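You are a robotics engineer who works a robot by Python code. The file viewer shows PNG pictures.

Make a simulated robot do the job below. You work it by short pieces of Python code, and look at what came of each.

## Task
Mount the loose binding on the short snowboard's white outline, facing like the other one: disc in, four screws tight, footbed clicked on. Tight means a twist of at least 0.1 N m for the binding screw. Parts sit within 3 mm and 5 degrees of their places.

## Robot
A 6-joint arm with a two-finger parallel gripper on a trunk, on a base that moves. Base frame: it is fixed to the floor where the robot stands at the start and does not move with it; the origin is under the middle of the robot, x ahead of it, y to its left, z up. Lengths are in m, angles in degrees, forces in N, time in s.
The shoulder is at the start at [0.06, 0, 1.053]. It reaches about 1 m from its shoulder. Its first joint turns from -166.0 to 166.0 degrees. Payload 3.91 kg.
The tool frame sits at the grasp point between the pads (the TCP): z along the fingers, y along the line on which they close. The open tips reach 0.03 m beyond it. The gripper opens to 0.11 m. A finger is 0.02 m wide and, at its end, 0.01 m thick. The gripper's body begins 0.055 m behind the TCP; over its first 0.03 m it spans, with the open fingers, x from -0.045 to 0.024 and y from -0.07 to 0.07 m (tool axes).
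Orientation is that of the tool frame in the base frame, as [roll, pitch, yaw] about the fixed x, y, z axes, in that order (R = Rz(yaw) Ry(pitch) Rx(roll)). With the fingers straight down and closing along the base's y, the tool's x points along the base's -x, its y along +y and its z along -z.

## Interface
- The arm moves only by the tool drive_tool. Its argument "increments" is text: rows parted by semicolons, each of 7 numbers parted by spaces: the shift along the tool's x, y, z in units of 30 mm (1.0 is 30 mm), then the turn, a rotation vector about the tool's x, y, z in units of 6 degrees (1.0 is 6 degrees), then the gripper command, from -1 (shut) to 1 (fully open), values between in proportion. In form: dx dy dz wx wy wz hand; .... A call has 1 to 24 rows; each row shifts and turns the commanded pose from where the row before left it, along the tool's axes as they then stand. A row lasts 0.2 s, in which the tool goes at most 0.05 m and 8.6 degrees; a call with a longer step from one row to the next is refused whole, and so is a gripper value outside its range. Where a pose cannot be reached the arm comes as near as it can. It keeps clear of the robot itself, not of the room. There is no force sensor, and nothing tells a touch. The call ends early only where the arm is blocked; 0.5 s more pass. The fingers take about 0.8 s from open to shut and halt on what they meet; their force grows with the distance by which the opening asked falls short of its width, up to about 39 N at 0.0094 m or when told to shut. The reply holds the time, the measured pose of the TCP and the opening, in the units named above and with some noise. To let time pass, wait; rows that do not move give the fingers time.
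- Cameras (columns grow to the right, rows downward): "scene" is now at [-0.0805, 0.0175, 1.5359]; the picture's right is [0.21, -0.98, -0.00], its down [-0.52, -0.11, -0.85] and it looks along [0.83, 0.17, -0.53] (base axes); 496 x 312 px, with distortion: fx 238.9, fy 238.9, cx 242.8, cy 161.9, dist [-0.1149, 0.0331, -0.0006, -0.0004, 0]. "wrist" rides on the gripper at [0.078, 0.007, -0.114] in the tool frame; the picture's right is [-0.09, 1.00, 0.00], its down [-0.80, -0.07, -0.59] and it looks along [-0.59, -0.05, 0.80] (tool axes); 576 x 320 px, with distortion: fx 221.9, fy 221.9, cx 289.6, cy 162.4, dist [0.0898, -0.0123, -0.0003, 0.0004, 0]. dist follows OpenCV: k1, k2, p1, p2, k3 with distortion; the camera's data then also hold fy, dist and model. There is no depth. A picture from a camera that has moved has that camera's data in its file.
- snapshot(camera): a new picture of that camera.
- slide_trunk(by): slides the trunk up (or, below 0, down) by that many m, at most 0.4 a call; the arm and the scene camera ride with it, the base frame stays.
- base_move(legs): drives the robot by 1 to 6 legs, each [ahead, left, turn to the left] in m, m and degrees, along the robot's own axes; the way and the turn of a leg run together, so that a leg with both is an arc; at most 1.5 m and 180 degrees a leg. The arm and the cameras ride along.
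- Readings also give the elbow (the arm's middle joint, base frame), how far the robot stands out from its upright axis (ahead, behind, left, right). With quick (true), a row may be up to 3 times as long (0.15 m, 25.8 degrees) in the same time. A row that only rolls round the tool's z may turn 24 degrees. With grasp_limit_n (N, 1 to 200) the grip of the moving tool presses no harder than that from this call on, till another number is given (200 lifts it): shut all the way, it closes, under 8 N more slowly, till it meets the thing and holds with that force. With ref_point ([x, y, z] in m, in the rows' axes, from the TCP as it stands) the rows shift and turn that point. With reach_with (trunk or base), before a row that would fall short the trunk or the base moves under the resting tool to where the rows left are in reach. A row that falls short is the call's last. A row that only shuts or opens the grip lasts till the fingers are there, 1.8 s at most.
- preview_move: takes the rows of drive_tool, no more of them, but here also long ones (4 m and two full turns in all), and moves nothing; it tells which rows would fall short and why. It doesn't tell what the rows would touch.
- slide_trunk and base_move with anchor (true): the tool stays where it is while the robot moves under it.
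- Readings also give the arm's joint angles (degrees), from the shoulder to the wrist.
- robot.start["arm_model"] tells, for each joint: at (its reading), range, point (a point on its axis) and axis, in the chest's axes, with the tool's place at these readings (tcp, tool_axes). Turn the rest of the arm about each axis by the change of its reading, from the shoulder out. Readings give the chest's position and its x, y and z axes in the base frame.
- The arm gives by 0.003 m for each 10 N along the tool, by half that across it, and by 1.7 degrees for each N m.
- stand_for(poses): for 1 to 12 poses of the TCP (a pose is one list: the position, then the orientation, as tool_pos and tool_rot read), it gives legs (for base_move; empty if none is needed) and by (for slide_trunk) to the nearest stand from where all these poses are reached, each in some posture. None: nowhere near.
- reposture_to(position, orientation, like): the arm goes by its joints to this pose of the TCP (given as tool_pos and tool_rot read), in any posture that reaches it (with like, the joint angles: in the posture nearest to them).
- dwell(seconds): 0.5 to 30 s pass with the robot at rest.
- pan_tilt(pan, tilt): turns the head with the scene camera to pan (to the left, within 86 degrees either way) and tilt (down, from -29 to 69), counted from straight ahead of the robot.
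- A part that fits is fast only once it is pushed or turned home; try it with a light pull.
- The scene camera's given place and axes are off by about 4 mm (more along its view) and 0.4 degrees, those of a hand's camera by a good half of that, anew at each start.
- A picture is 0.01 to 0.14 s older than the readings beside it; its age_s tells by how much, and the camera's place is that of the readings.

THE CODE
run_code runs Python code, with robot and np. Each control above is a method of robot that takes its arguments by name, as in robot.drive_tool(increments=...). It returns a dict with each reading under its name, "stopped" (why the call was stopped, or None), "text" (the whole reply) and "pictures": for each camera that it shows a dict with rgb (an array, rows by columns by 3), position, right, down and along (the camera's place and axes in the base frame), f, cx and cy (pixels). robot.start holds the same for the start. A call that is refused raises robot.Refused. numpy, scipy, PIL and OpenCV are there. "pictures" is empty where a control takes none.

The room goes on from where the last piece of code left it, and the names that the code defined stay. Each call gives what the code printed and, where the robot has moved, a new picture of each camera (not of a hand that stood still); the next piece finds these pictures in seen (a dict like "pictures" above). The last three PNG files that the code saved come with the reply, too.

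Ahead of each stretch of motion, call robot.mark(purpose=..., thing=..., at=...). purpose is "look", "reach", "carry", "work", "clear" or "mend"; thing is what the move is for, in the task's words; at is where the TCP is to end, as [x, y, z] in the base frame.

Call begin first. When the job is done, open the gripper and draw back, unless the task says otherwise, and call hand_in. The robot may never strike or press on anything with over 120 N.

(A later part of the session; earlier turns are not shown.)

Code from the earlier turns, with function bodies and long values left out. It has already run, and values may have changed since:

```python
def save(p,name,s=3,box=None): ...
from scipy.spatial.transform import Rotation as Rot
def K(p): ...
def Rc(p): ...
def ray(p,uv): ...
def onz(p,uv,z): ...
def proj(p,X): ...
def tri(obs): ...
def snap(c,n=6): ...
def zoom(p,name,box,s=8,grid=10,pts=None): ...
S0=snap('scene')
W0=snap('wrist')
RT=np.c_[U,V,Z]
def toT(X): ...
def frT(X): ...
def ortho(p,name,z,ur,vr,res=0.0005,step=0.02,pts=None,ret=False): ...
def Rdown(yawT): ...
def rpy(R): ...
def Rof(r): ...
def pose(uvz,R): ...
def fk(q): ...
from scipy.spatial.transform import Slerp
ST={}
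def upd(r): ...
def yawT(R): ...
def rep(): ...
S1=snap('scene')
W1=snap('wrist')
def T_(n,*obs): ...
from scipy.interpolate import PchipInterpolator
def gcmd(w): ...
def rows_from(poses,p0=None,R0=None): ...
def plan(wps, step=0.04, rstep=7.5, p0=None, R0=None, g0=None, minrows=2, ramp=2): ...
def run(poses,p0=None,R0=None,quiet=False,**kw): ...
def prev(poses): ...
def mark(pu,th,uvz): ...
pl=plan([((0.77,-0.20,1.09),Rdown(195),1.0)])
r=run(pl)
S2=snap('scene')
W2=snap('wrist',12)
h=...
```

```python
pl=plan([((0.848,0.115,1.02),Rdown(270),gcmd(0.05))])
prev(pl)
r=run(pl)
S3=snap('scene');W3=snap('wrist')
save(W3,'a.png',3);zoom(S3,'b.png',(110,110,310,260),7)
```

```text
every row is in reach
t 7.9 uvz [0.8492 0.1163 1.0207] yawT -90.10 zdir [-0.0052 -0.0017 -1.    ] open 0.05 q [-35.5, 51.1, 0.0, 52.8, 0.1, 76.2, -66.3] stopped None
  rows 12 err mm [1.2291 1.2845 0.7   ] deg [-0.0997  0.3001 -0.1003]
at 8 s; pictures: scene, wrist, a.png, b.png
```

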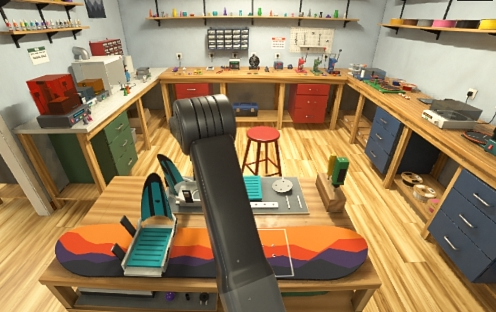

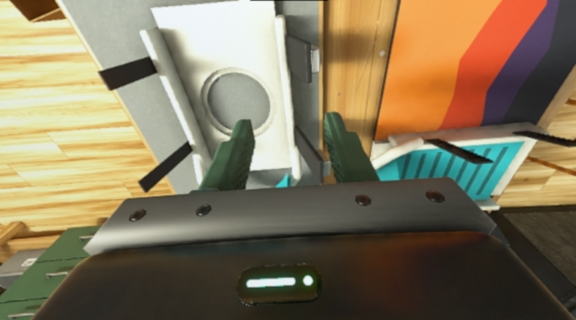

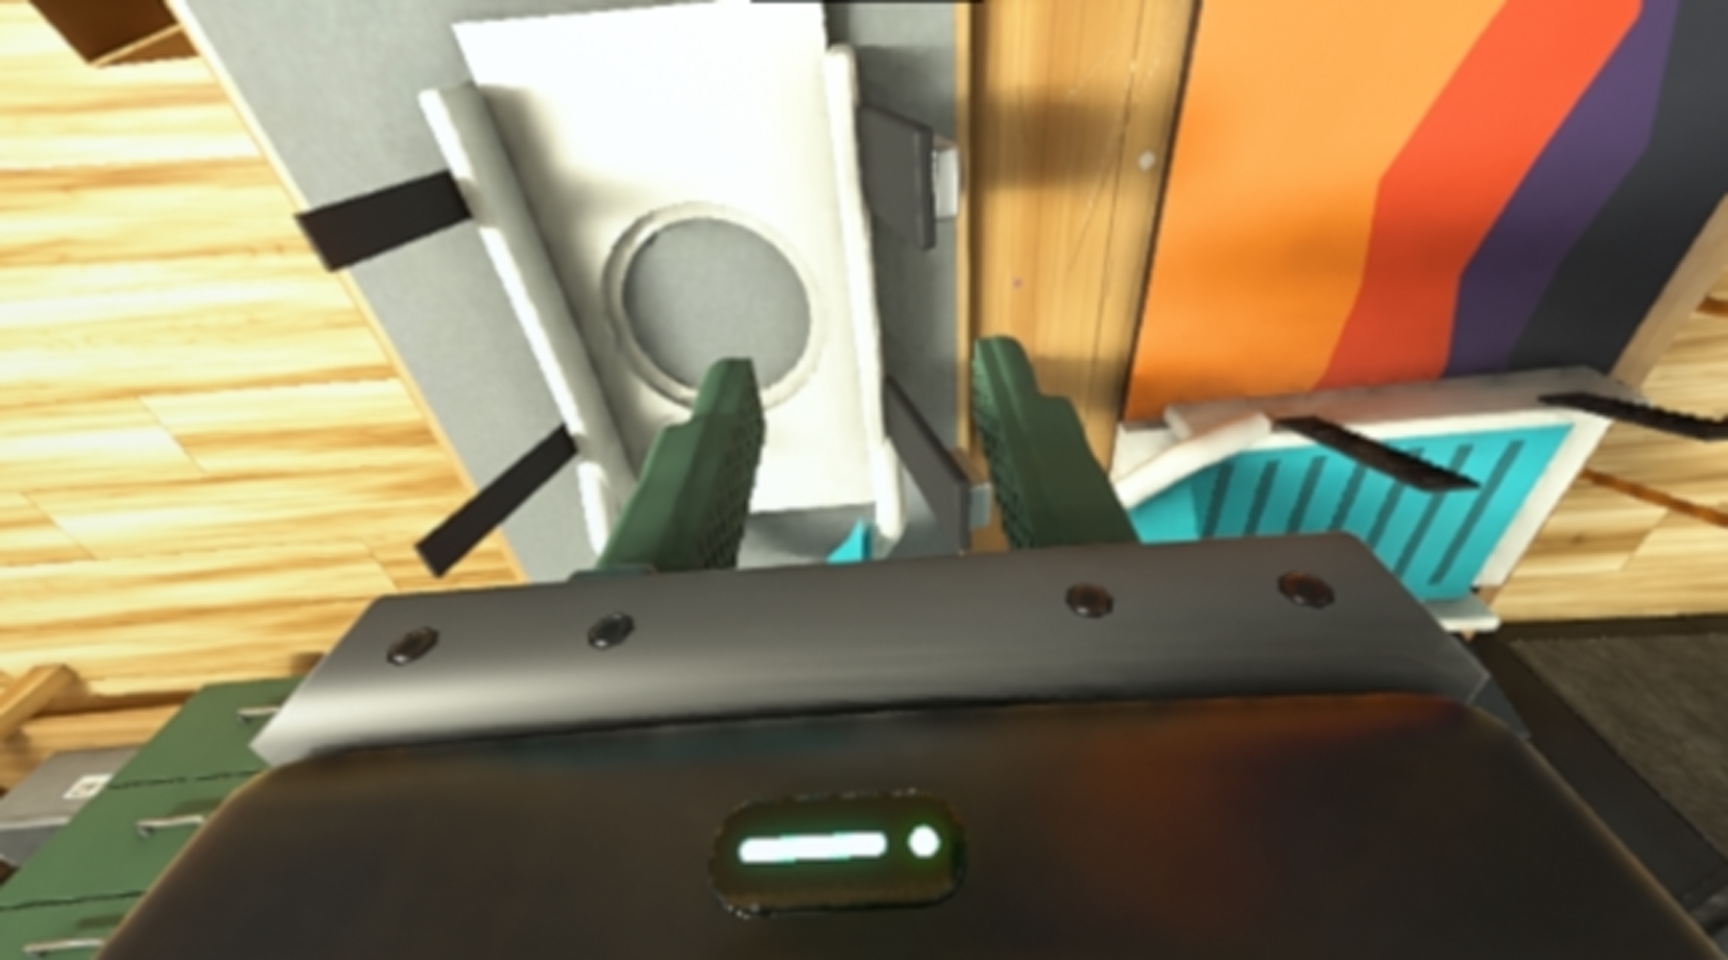

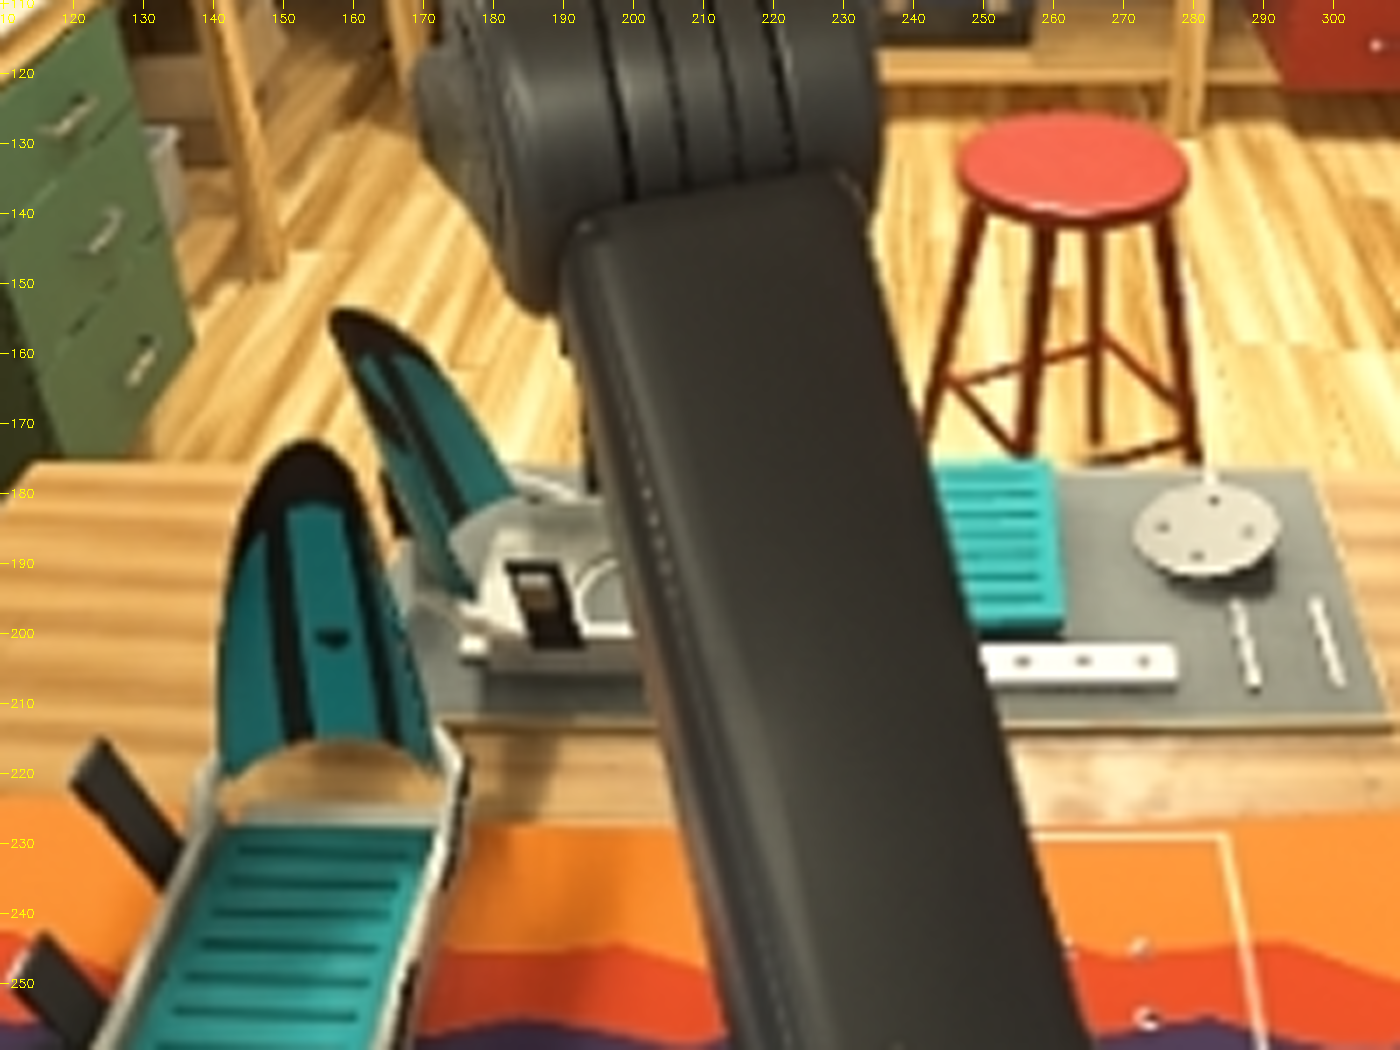

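```python
zoom(W3,'a.png',(130,0,340,200),7)
T_('plate far toe',(W3,(151,8.5)),(S1,(225.5,185.5)),(W1,(541.5,185)))
T_('plate near heel',(W3,(291,167)),(W2,(533,159)),(S1,(175,203)))
T_('far toe ladder a',(W3,(98,72)),(S1,(217.4,169.3)))
T_('far toe ladder b',(W3,(110,90)),(S1,(214,169.3)))
T_('near toe strap top a',(W3,(309,42.5)),(S1,(215.8,193.7)),(W0,(545,220.5)))
T_('near toe strap top b',(W3,(311,82.5)),(S1,(207.8,193.7)),(W0,(565,219.5)),(W2,(498,152)))
T_('ankle strap top a',(W3,(321,160)),(S1,(189.3,189.8)))
T_('far rail end',(W3,(141,31)),(S1,(222.3,180.8)),(W1,(559,192.3)))
T_('near rail end',(W3,(280,17)),(S1,(220.2,200.2)),(W0,(513,210.5)))
ortho(W3,'o1.png',0.856,(0.79,1.03),(0.02,0.28),0.00025,0.02);
ortho(W3,'o2.png',0.877,(0.79,1.03),(0.02,0.28),0.00025,0.02);
```

```text
plate far toe [0.9766 0.0446 0.8546] [ 3.58  2.24  0.09 -0.03 -0.74  1.03]
plate near heel [0.8601 0.2542 0.8539] [-1.62  0.16  0.8  -3.1  -0.04 -0.81]
far toe ladder a [1.013  0.0825 0.9205] [-0.28 -0.65 -0.11 -0.02]
far toe ladder b [1.011  0.0978 0.9218] [-0.12 -0.44 -0.08 -0.03]
near toe strap top a [0.8276 0.0721 0.927 ] [ 0.34  0.27 -0.19  0.46 -0.21  1.02]
near toe strap top b [0.8263 0.103  0.9296] [ 1.03  0.32 -0.07  0.13  0.31  0.26 -1.24  0.43]
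ankle strap top a [0.8212 0.1722 0.9535] [-0.03  0.23  0.05  0.03]
far rail end [0.9833 0.0598 0.8765] [ 3.77  1.22 -0.1   0.01 -0.84  1.3 ]
near rail end [0.851  0.0579 0.8748] [ 0.59  1.6   0.16  0.02 -0.35  0.17]
at 8 s; pictures: a.png, o1.png, o2.png
```

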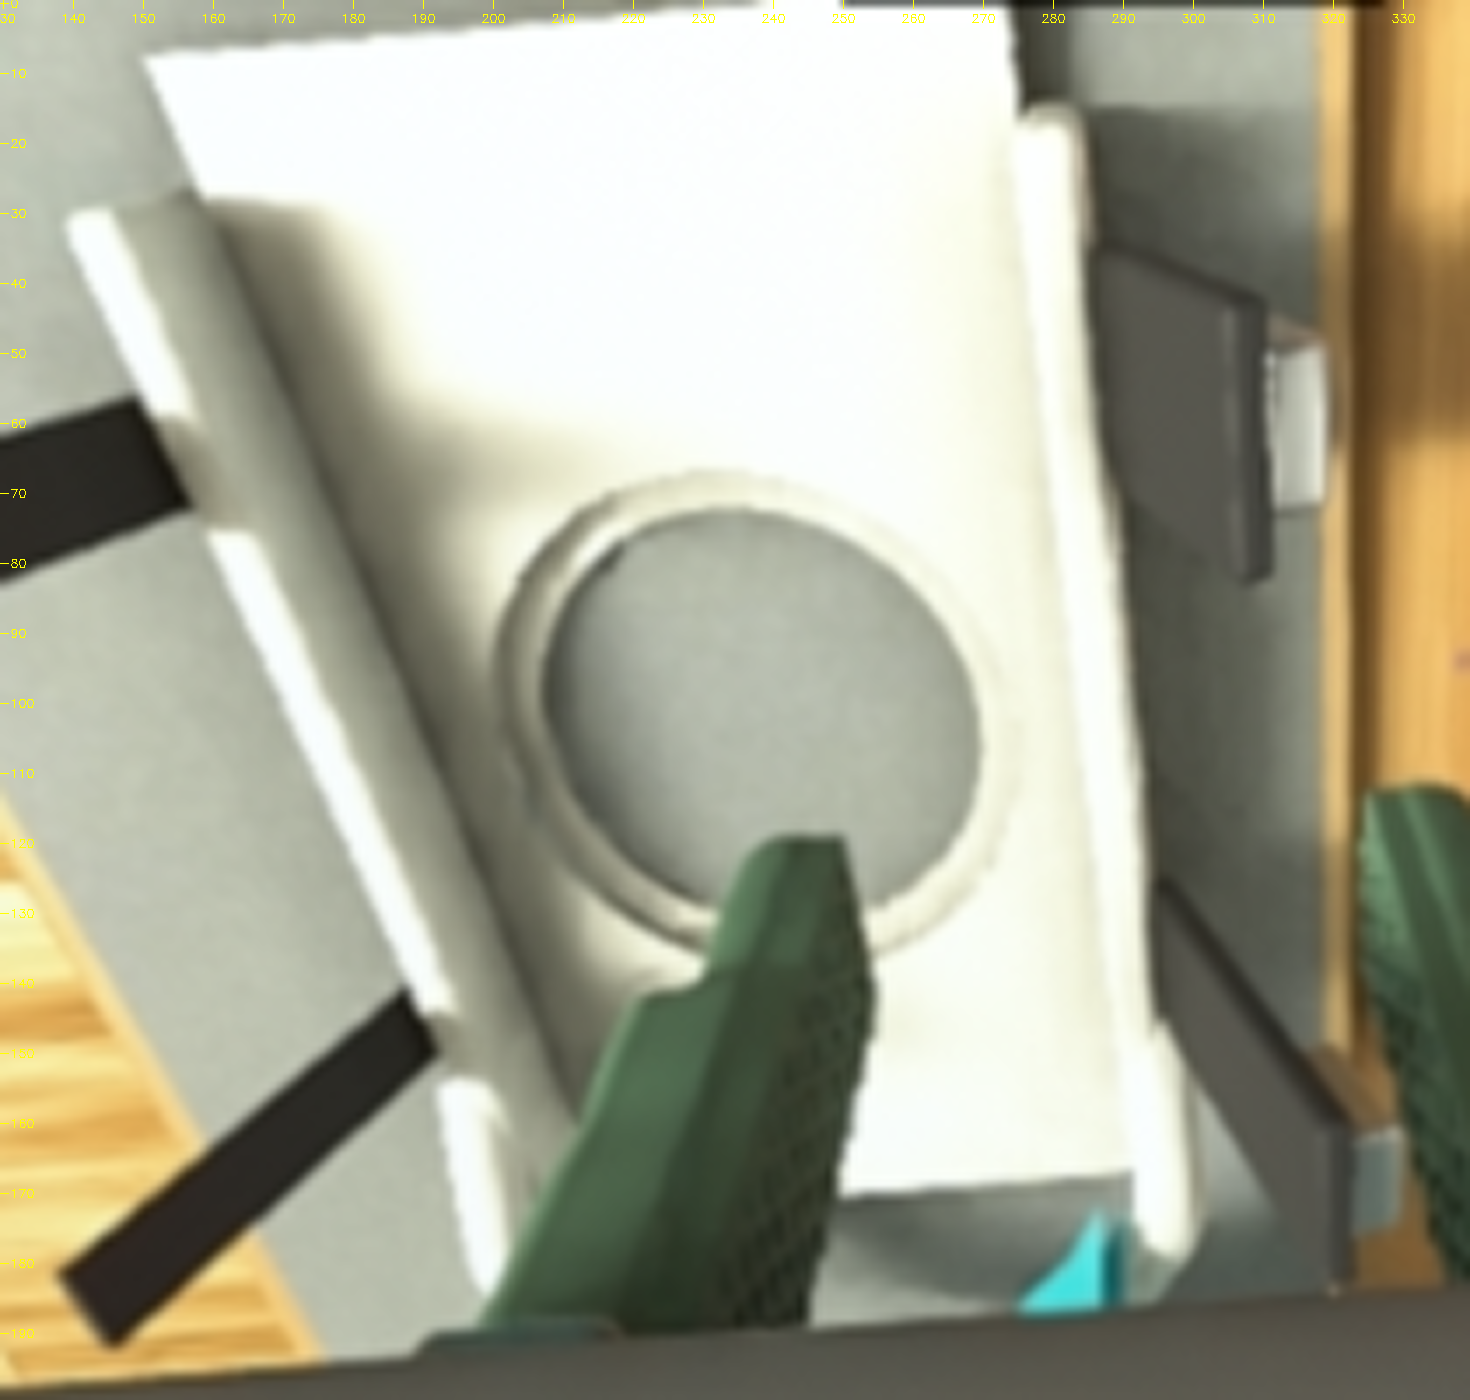

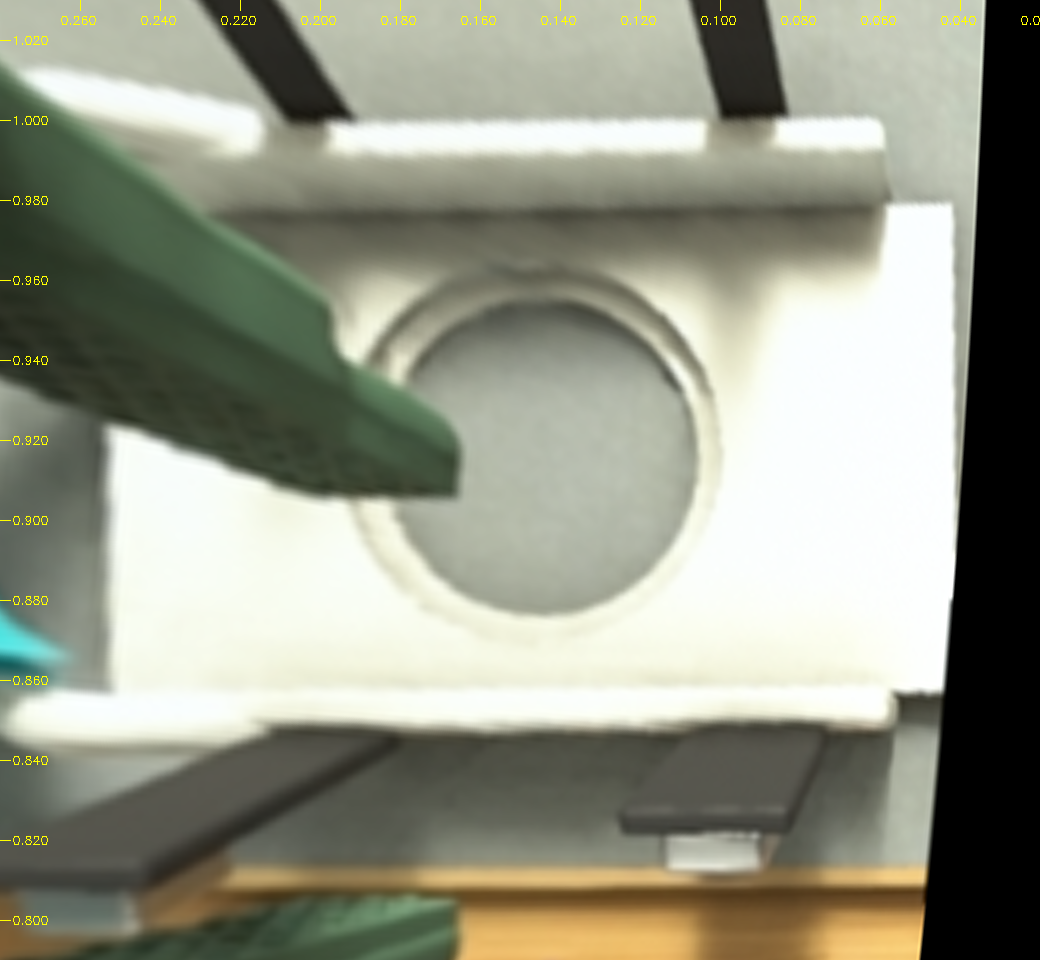

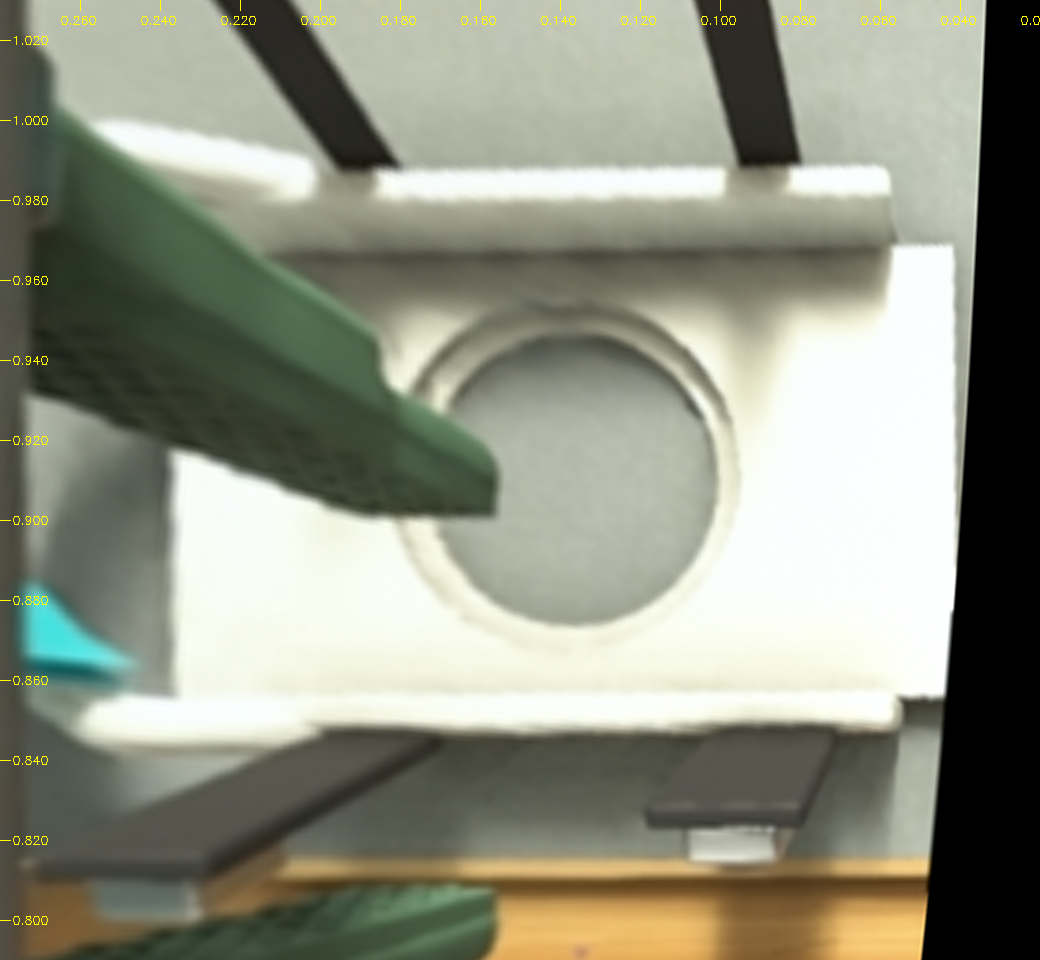

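```python
def intool(W,p,R):
    q=dict(W);q['position']=R.T@(np.array(W['position'])-p)
    for k in ['right','down','along']: q[k]=R.T@np.array(W[k])
    return q
Wt=intool(W3,ST['p'],ST['R']);print({k:Wt[k] for k in ['position','right','down','along']})
Wt0=intool(W0,np.array(robot.start['tool_pos']),Rof(robot.start['tool_rot']));print({k:Wt0[k] for k in ['position','right','down','along']})
zoom(W3,'a.png',(220,100,360,195),11,5)
zoom(W2,'b.png',(180,100,240,195),11,5)
zoom(W2,'c.png',(350,100,410,195),11,5)
```

```text
{'position': array([ 0.077 ,  0.0081, -0.1135]), 'right': array([-0.087 ,  0.9962,  0.0013]), 'down': array([-0.8016, -0.0694, -0.5939]), 'along': array([-0.5917, -0.0527,  0.8046])}
{'position': array([ 0.0778,  0.0065, -0.1147]), 'right': array([-0.091 ,  0.9958, -0.    ]), 'down': array([-0.8011, -0.0732, -0.594 ]), 'along': array([-0.5915, -0.0539,  0.8045])}
at 8 s; pictures: a.png, b.png, c.png
```

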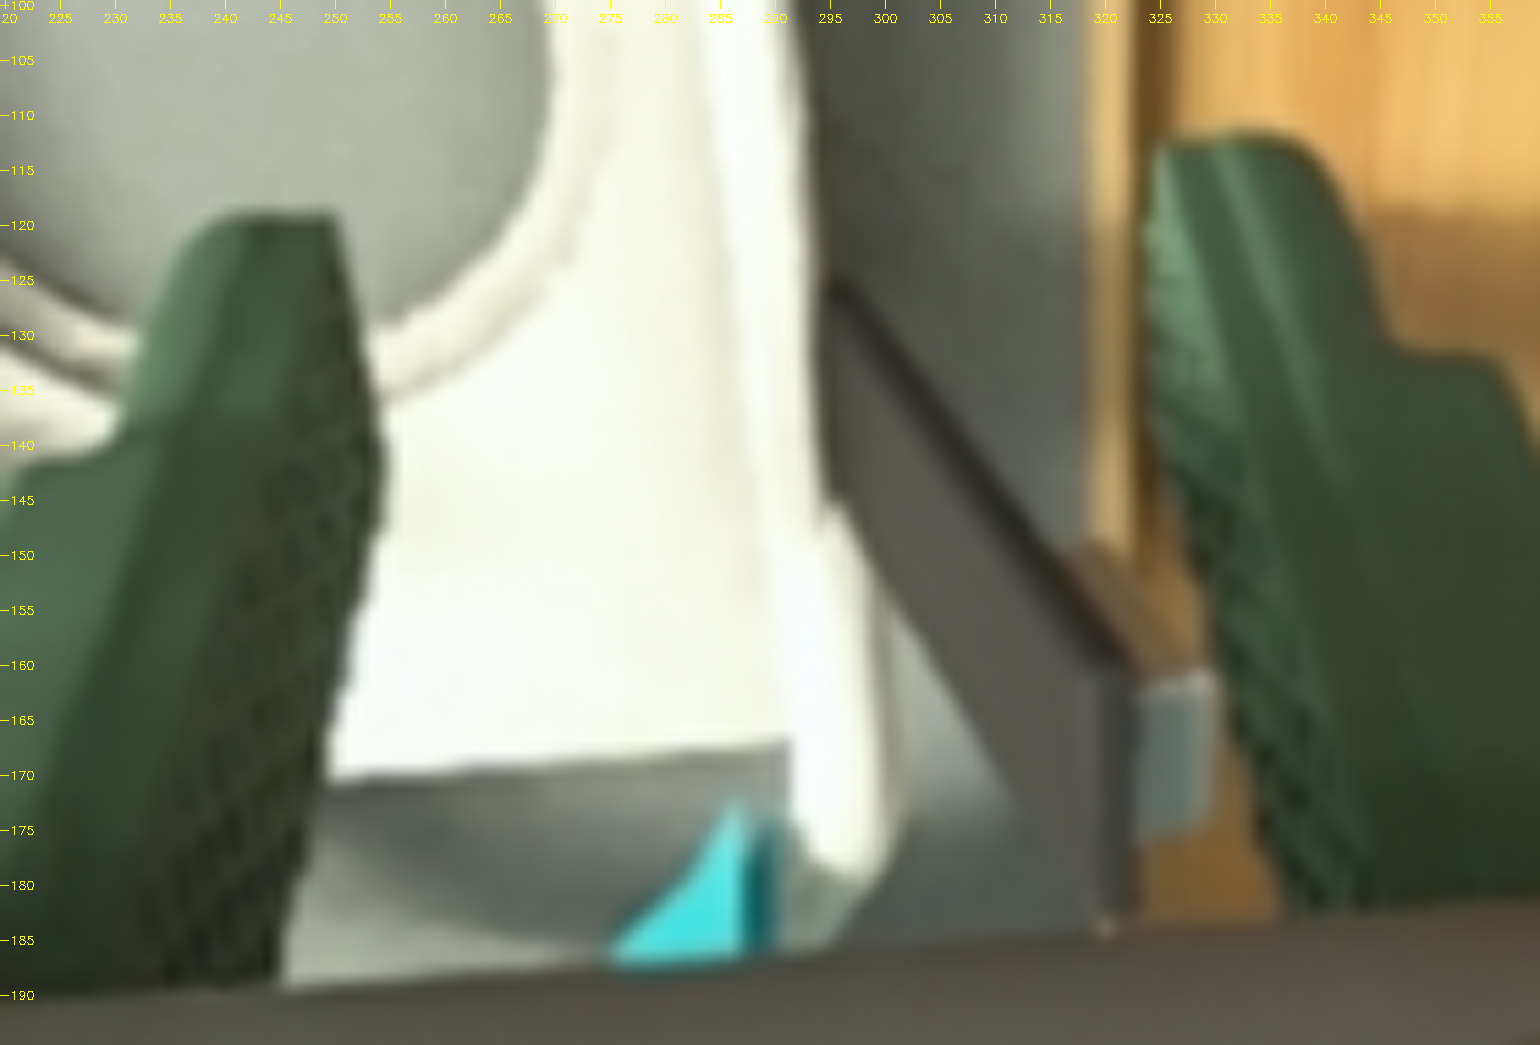

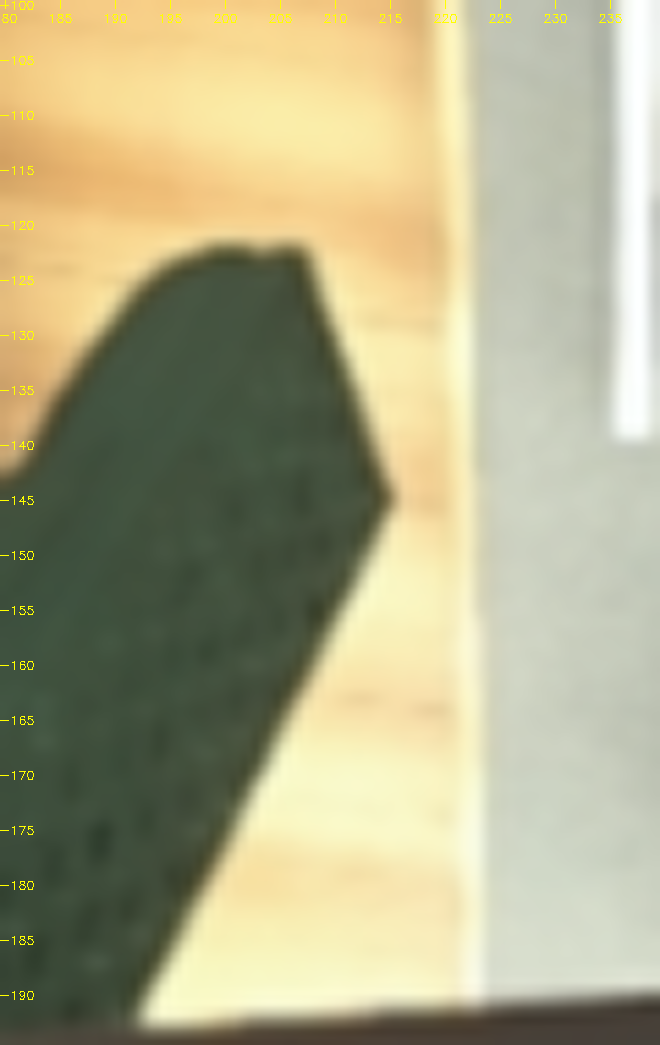

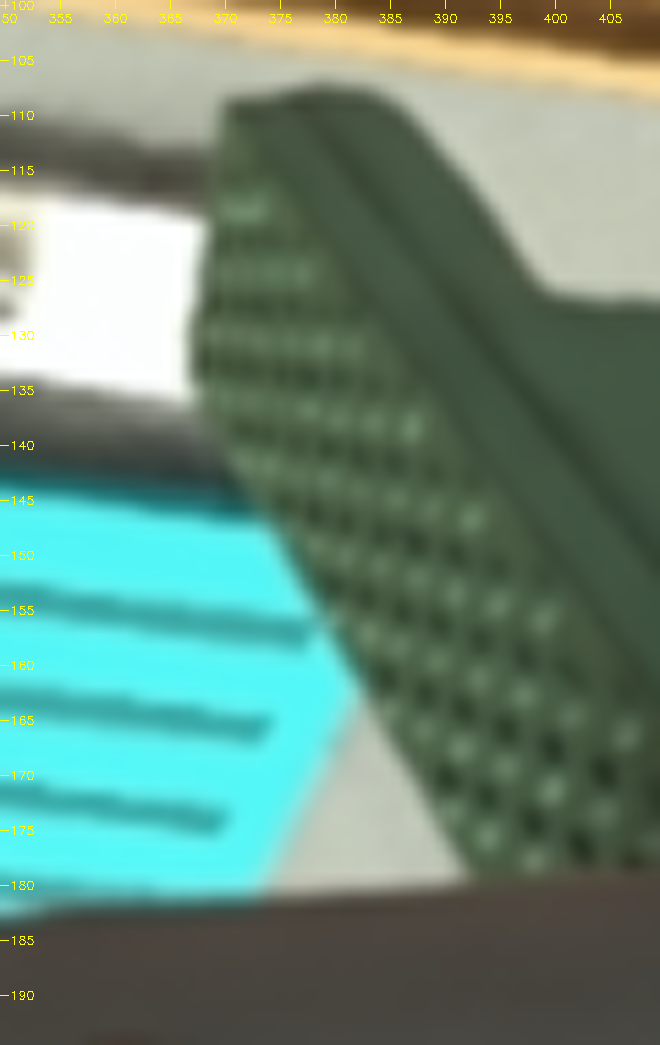

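```python
r=robot.snapshot(camera='wrist');print([k for k in r.keys()]);print(r['text'])
rs=[robot.snapshot(camera='wrist') for i in range(8)]
for r in rs: print(r.get('tool_pos'),r.get('tool_rot'),r['pictures']['wrist']['position'],r['pictures']['wrist']['right'],r.get('clock'))
print(ST['r']['tool_pos'],ST['r']['pictures'].keys())
```

```text
['stopped', 'text', 'taken', 'pictures']
taken
None None [0.8154 0.2122 1.1344] [-0.9929 -0.1185  0.0038] None
None None [0.8154 0.2122 1.1344] [-0.9929 -0.1185  0.0038] None
None None [0.8154 0.2122 1.1344] [-0.9929 -0.1185  0.0038] None
None None [0.8154 0.2122 1.1344] [-0.9929 -0.1185  0.0038] None
None None [0.8154 0.2122 1.1344] [-0.9929 -0.1185  0.0038] None
None None [0.8154 0.2122 1.1344] [-0.9929 -0.1185  0.0038] None
None None [0.8154 0.2122 1.1344] [-0.9929 -0.1185  0.0038] None
None None [0.8154 0.2122 1.1344] [-0.9929 -0.1185  0.0038] None
[0.807, 0.2889, 1.0207] dict_keys([])
at 8 s; pictures: none, as the robot has not moved
```

```python
PAIRS=[(W0,np.array(robot.start['tool_pos']),Rof(robot.start['tool_rot'])),(W1,np.array([0.6072,-0.2989,1.1488]),Rof([179.9,0,-179.8])),(W2,np.array([0.7936,-0.0385,1.0898]),Rof([-179.8,-0.1,-153.3])),(W3,ST['p'],ST['R'])]
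def mount():
    ps=np.array([R.T@(np.array(W['position'])-p) for W,p,R in PAIRS]);Rs=Rot.from_matrix([R.T@Rc(W) for W,p,R in PAIRS])
    Rm=Rs.mean();return ps.mean(0),Rm.as_matrix(),ps.std(0),np.degrees((Rm.inv()*Rs).as_rotvec()).std(0)
MP,MR,a,b=mount();print(MP,MR,a,b)
def toolof(W):
    R=Rc(W)@MR.T;return np.array(W['position'])-R@MP,R
for W,p,R in PAIRS:
    pp,RR=toolof(W);print(toT(pp),toT(p),'yaw',yawT(RR),yawT(R),toT(RR[:,2]),toT(R[:,2]))
CT=dict(W3);CT['position']=MP;CT['right'],CT['down'],CT['along']=MR.T
def ony(p,uv,y):
    d=ray(p,uv)[0];o=np.array(p['position']);return o+d*(y-o[1])/d[1]
for n,a,b,w in [('front50',(250,119),(324.6,112.7),.05),('back50',(255,143),(323.8,136),.05),('front110',(207.5,122),(369.8,108.7),.1102),('back110',(215.3,145),(366.6,134),.1102)]:
    da,db=ray(CT,a)[0],ray(CT,b)[0]
    s=np.linalg.lstsq(np.c_[-da,db],np.array([0,w,0]),rcond=None)[0]
    print(n,MP+s[0]*da,MP+s[1]*db)
```

```text
[ 0.0772  0.0071 -0.1141] [[-0.0894 -0.8012 -0.5917]
 [ 0.996  -0.072  -0.053 ]
 [-0.0001 -0.594   0.8044]] [0.0007 0.0006 0.0005] [0.0113 0.082  0.0949]
[ 0.3559 -0.3488  1.1496] [ 0.3567 -0.3482  1.1489] yaw 168.1093620104116 168.2 [ 0.0016 -0.0004 -1.    ] [ 0.0017 -0.0004 -1.    ]
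[ 0.5317 -0.4183  1.149 ] [ 0.5325 -0.4177  1.1488] yaw 168.24864966216327 168.29999999999998 [-0.0001  0.0006 -1.    ] [ 0.0004  0.0017 -1.    ]
[ 0.7695 -0.2006  1.0895] [ 0.7686 -0.2013  1.0898] yaw -165.1916532335364 -165.20000000000002 [-0.0009 -0.0011 -1.    ] [-0.0008 -0.0038 -1.    ]
[0.8483 0.1165 1.0202] [0.8492 0.1163 1.0207] yaw -89.96619910843569 -90.10000000000001 [-0.0039 -0.002  -1.    ] [-0.0052 -0.0017 -1.    ]
front50 [ 0.0141 -0.0253  0.0242] [0.0141 0.0247 0.0242]
back50 [-0.0051 -0.0256  0.0248] [-0.0041  0.0244  0.0253]
front110 [ 0.0128 -0.0555  0.0274] [0.0126 0.0547 0.0273]
back110 [-0.0056 -0.0555  0.0269] [-0.0061  0.0547  0.0266]
at 8 s; pictures: none, as the robot has not moved
```

```python
def look(n=6,sc=False):
    W=snap('wrist',n)
    if not any(np.allclose(W['position'],q[0]['position'],atol=1e-6) and np.allclose(ST['p0'] if 'p0' in ST else 0,q[1]) for q in PAIRS[-1:]):
        PAIRS.append((W,np.array(ST['r']['tool_pos']),Rof(ST['r']['tool_rot'])));ST['p0']=np.array(ST['r']['tool_pos'])
    ST['p'],ST['R']=toolof(W);W['tp'],W['tR']=ST['p'],ST['R'];W['open']=ST['open']
    print('  cam-tool uvz',toT(ST['p']),'yaw %.2f'%yawT(ST['R']),'zdir',toT(ST['R'][:,2]))
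    if 'cp' in ST: print('  err mm',toT(ST['p']-ST['cp'])*1000,'deg',toT(np.degrees(Rot.from_matrix(ST['R']@ST['cR'].T).as_rotvec())))
    return W
ST['p'],ST['R']=toolof(W3)
r=run(plan([((0.8525,0.122,0.945),Rdown(270),gcmd(0.036))],step=0.03))
W4=look();S4=snap('scene')
save(W4,'a.png',3);zoom(S4,'b.png',(110,110,310,260),7)
ortho(W4,'o1.png',0.856,(0.79,1.03),(0.02,0.28),0.00025,0.02);
```

```text
t 9.1 uvz [0.8527 0.1223 0.9465] yawT -90.00 zdir [-0.0017  0.0035 -1.    ] open 0.0356 q [-35.8, 56.4, 0.0, 55.6, 0.2, 67.8, -66.0] stopped None
  rows 4 err mm [0.2428 0.289  1.5   ] deg [0.2    0.1    0.0002]
  cam-tool uvz [0.8518 0.1221 0.9453] yaw -90.02 zdir [ 0.0003  0.0016 -1.    ]
  err mm [-0.6615  0.0937  0.2641] deg [ 0.0909 -0.017  -0.0167]
at 9 s; pictures: scene, wrist, a.png, b.png, o1.png
```

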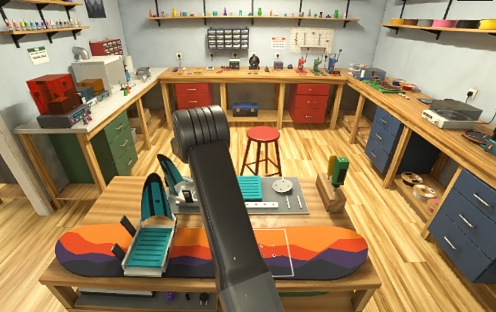

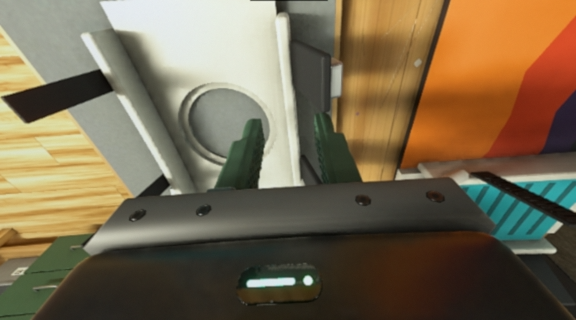

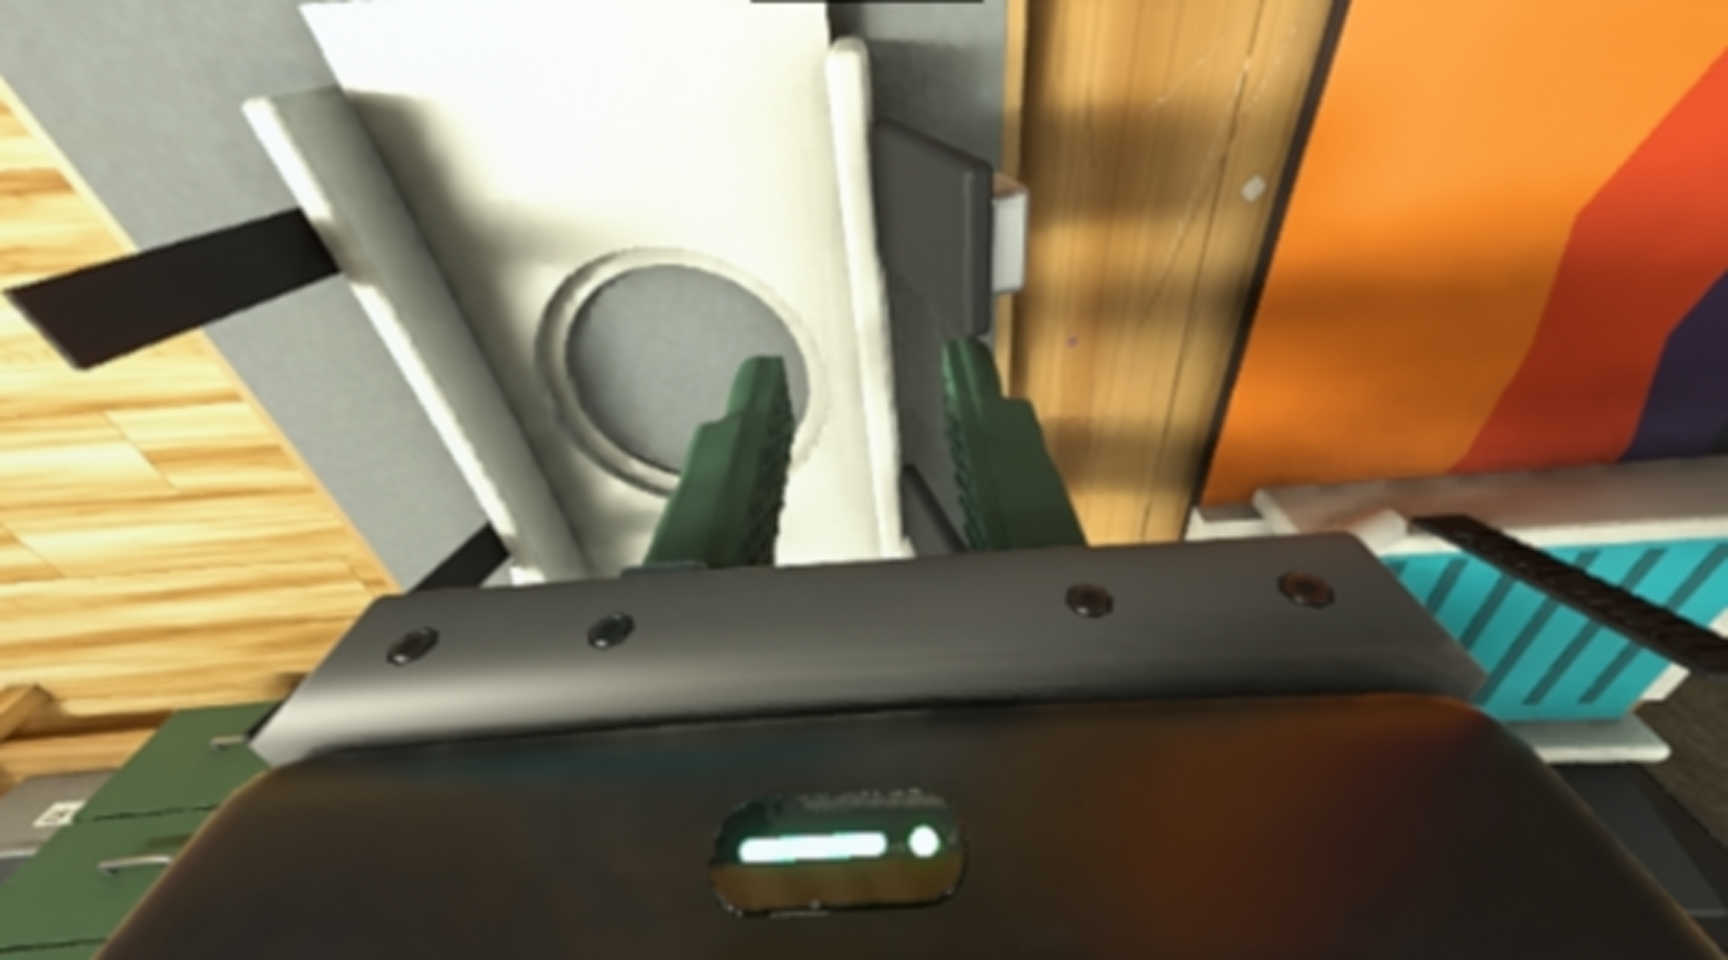

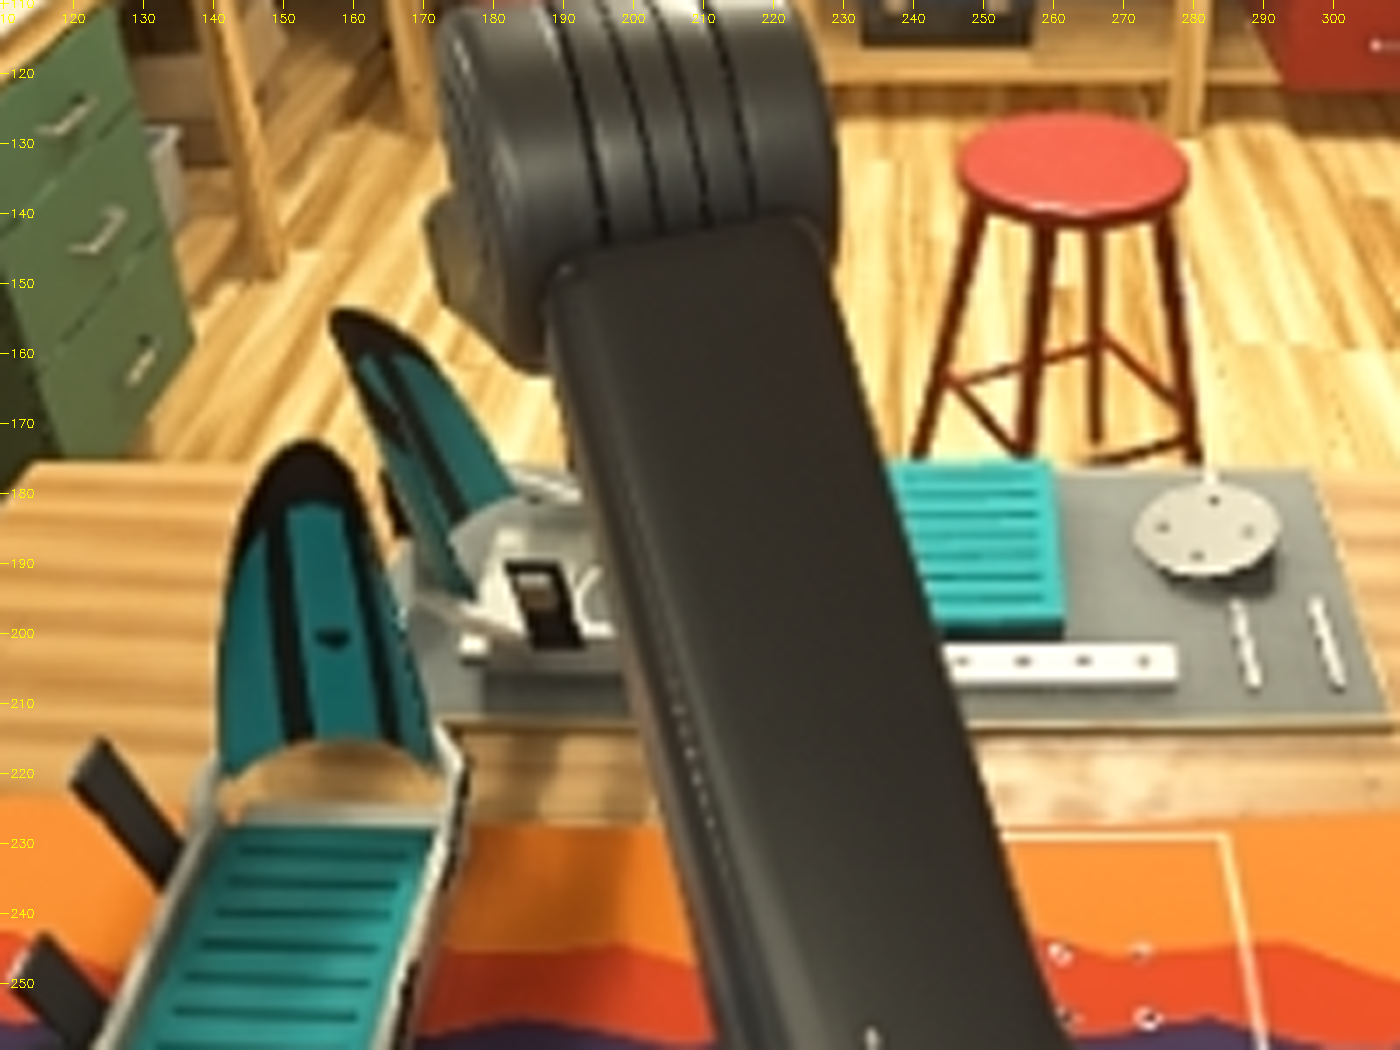

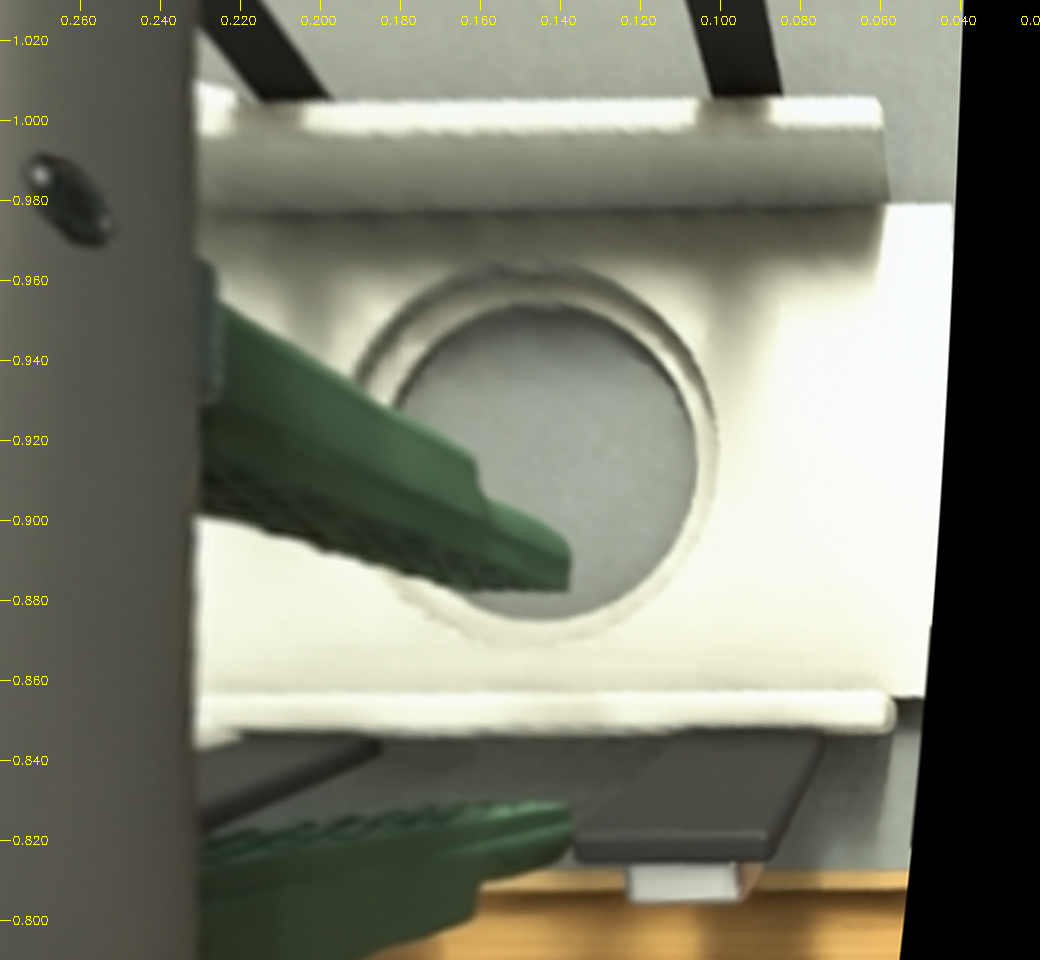

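```python
def hold(g,n=1,**kw):
    r=upd(robot.drive_tool(increments=';'.join(['0 0 0 0 0 0 %.4f'%g]*n),**kw));ST['g']=g;rep();return r
pl=plan([((0.8522,0.1225,0.8885),Rdown(270),gcmd(0.036))],step=0.022)
pl+=[(pl[-1][0],pl[-1][1],-1.0)]
r=run(pl)
W5=look();save(W5,'a.png',3)
```

```text
t 10.9 uvz [0.8518 0.1246 0.8886] yawT -89.70 zdir [-0.0035 -0.     -1.    ] open 0.0087 q [-36.0, 60.8, 0.0, 56.8, 0.1, 62.4, -66.1] stopped None
  rows 5 err mm [-0.3941  2.1325  0.1   ] deg [-0.0005  0.2     0.3   ]
  cam-tool uvz [0.8518 0.1239 0.8894] yaw -89.75 zdir [-0.      0.0008 -1.    ]
  err mm [-0.369   1.3949  0.9003] deg [ 0.0452 -0.      0.2544]
at 11 s; pictures: scene, wrist, a.png
```

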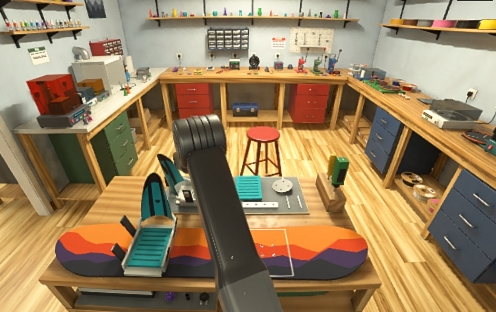

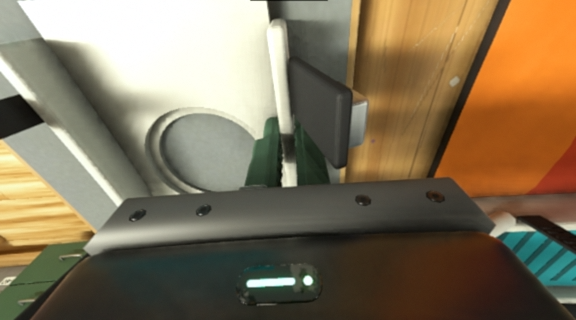

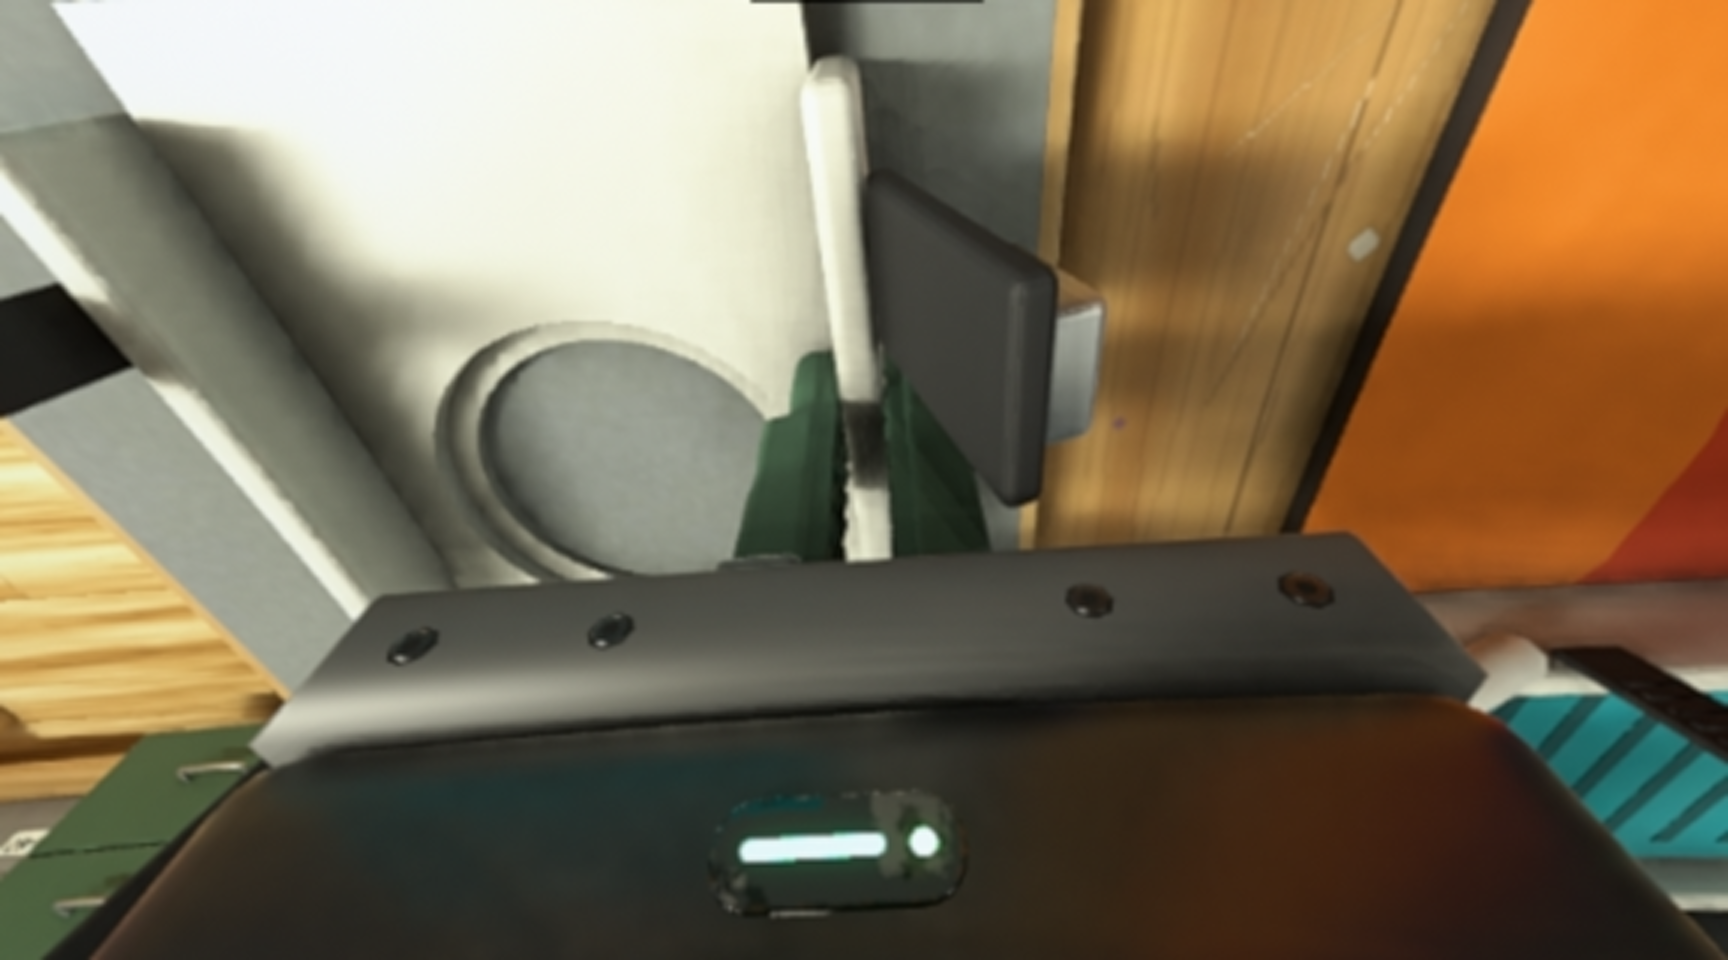

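```python
mark('carry','loose binding',(0.603,-0.054,0.89))
r=run(plan([((0.848,0.121,0.935),Rdown(270),-1)],step=0.02))
W6=look();S6=snap('scene')
save(W6,'a.png',3)
save(((W5['rgb'].astype(int)+W6['rgb'])//2).astype(np.uint8),'b.png',3)
```

```text
t 12.5 uvz [0.8509 0.1203 0.9358] yawT -90.10 zdir [-0.0018 -0.0035 -1.    ] open 0.0087 q [-35.9, 56.8, 0.0, 56.8, -0.2, 66.5, -65.8] stopped None
  rows 4 err mm [ 2.8986 -0.6729  0.8   ] deg [-0.1999  0.1002 -0.1002]
  cam-tool uvz [0.8491 0.1203 0.934 ] yaw -90.00 zdir [-0.0009 -0.005  -1.    ]
  err mm [ 1.1094 -0.7499 -0.9526] deg [-0.2873  0.0491 -0.0041]
at 13 s; pictures: scene, wrist, a.png, b.png
```

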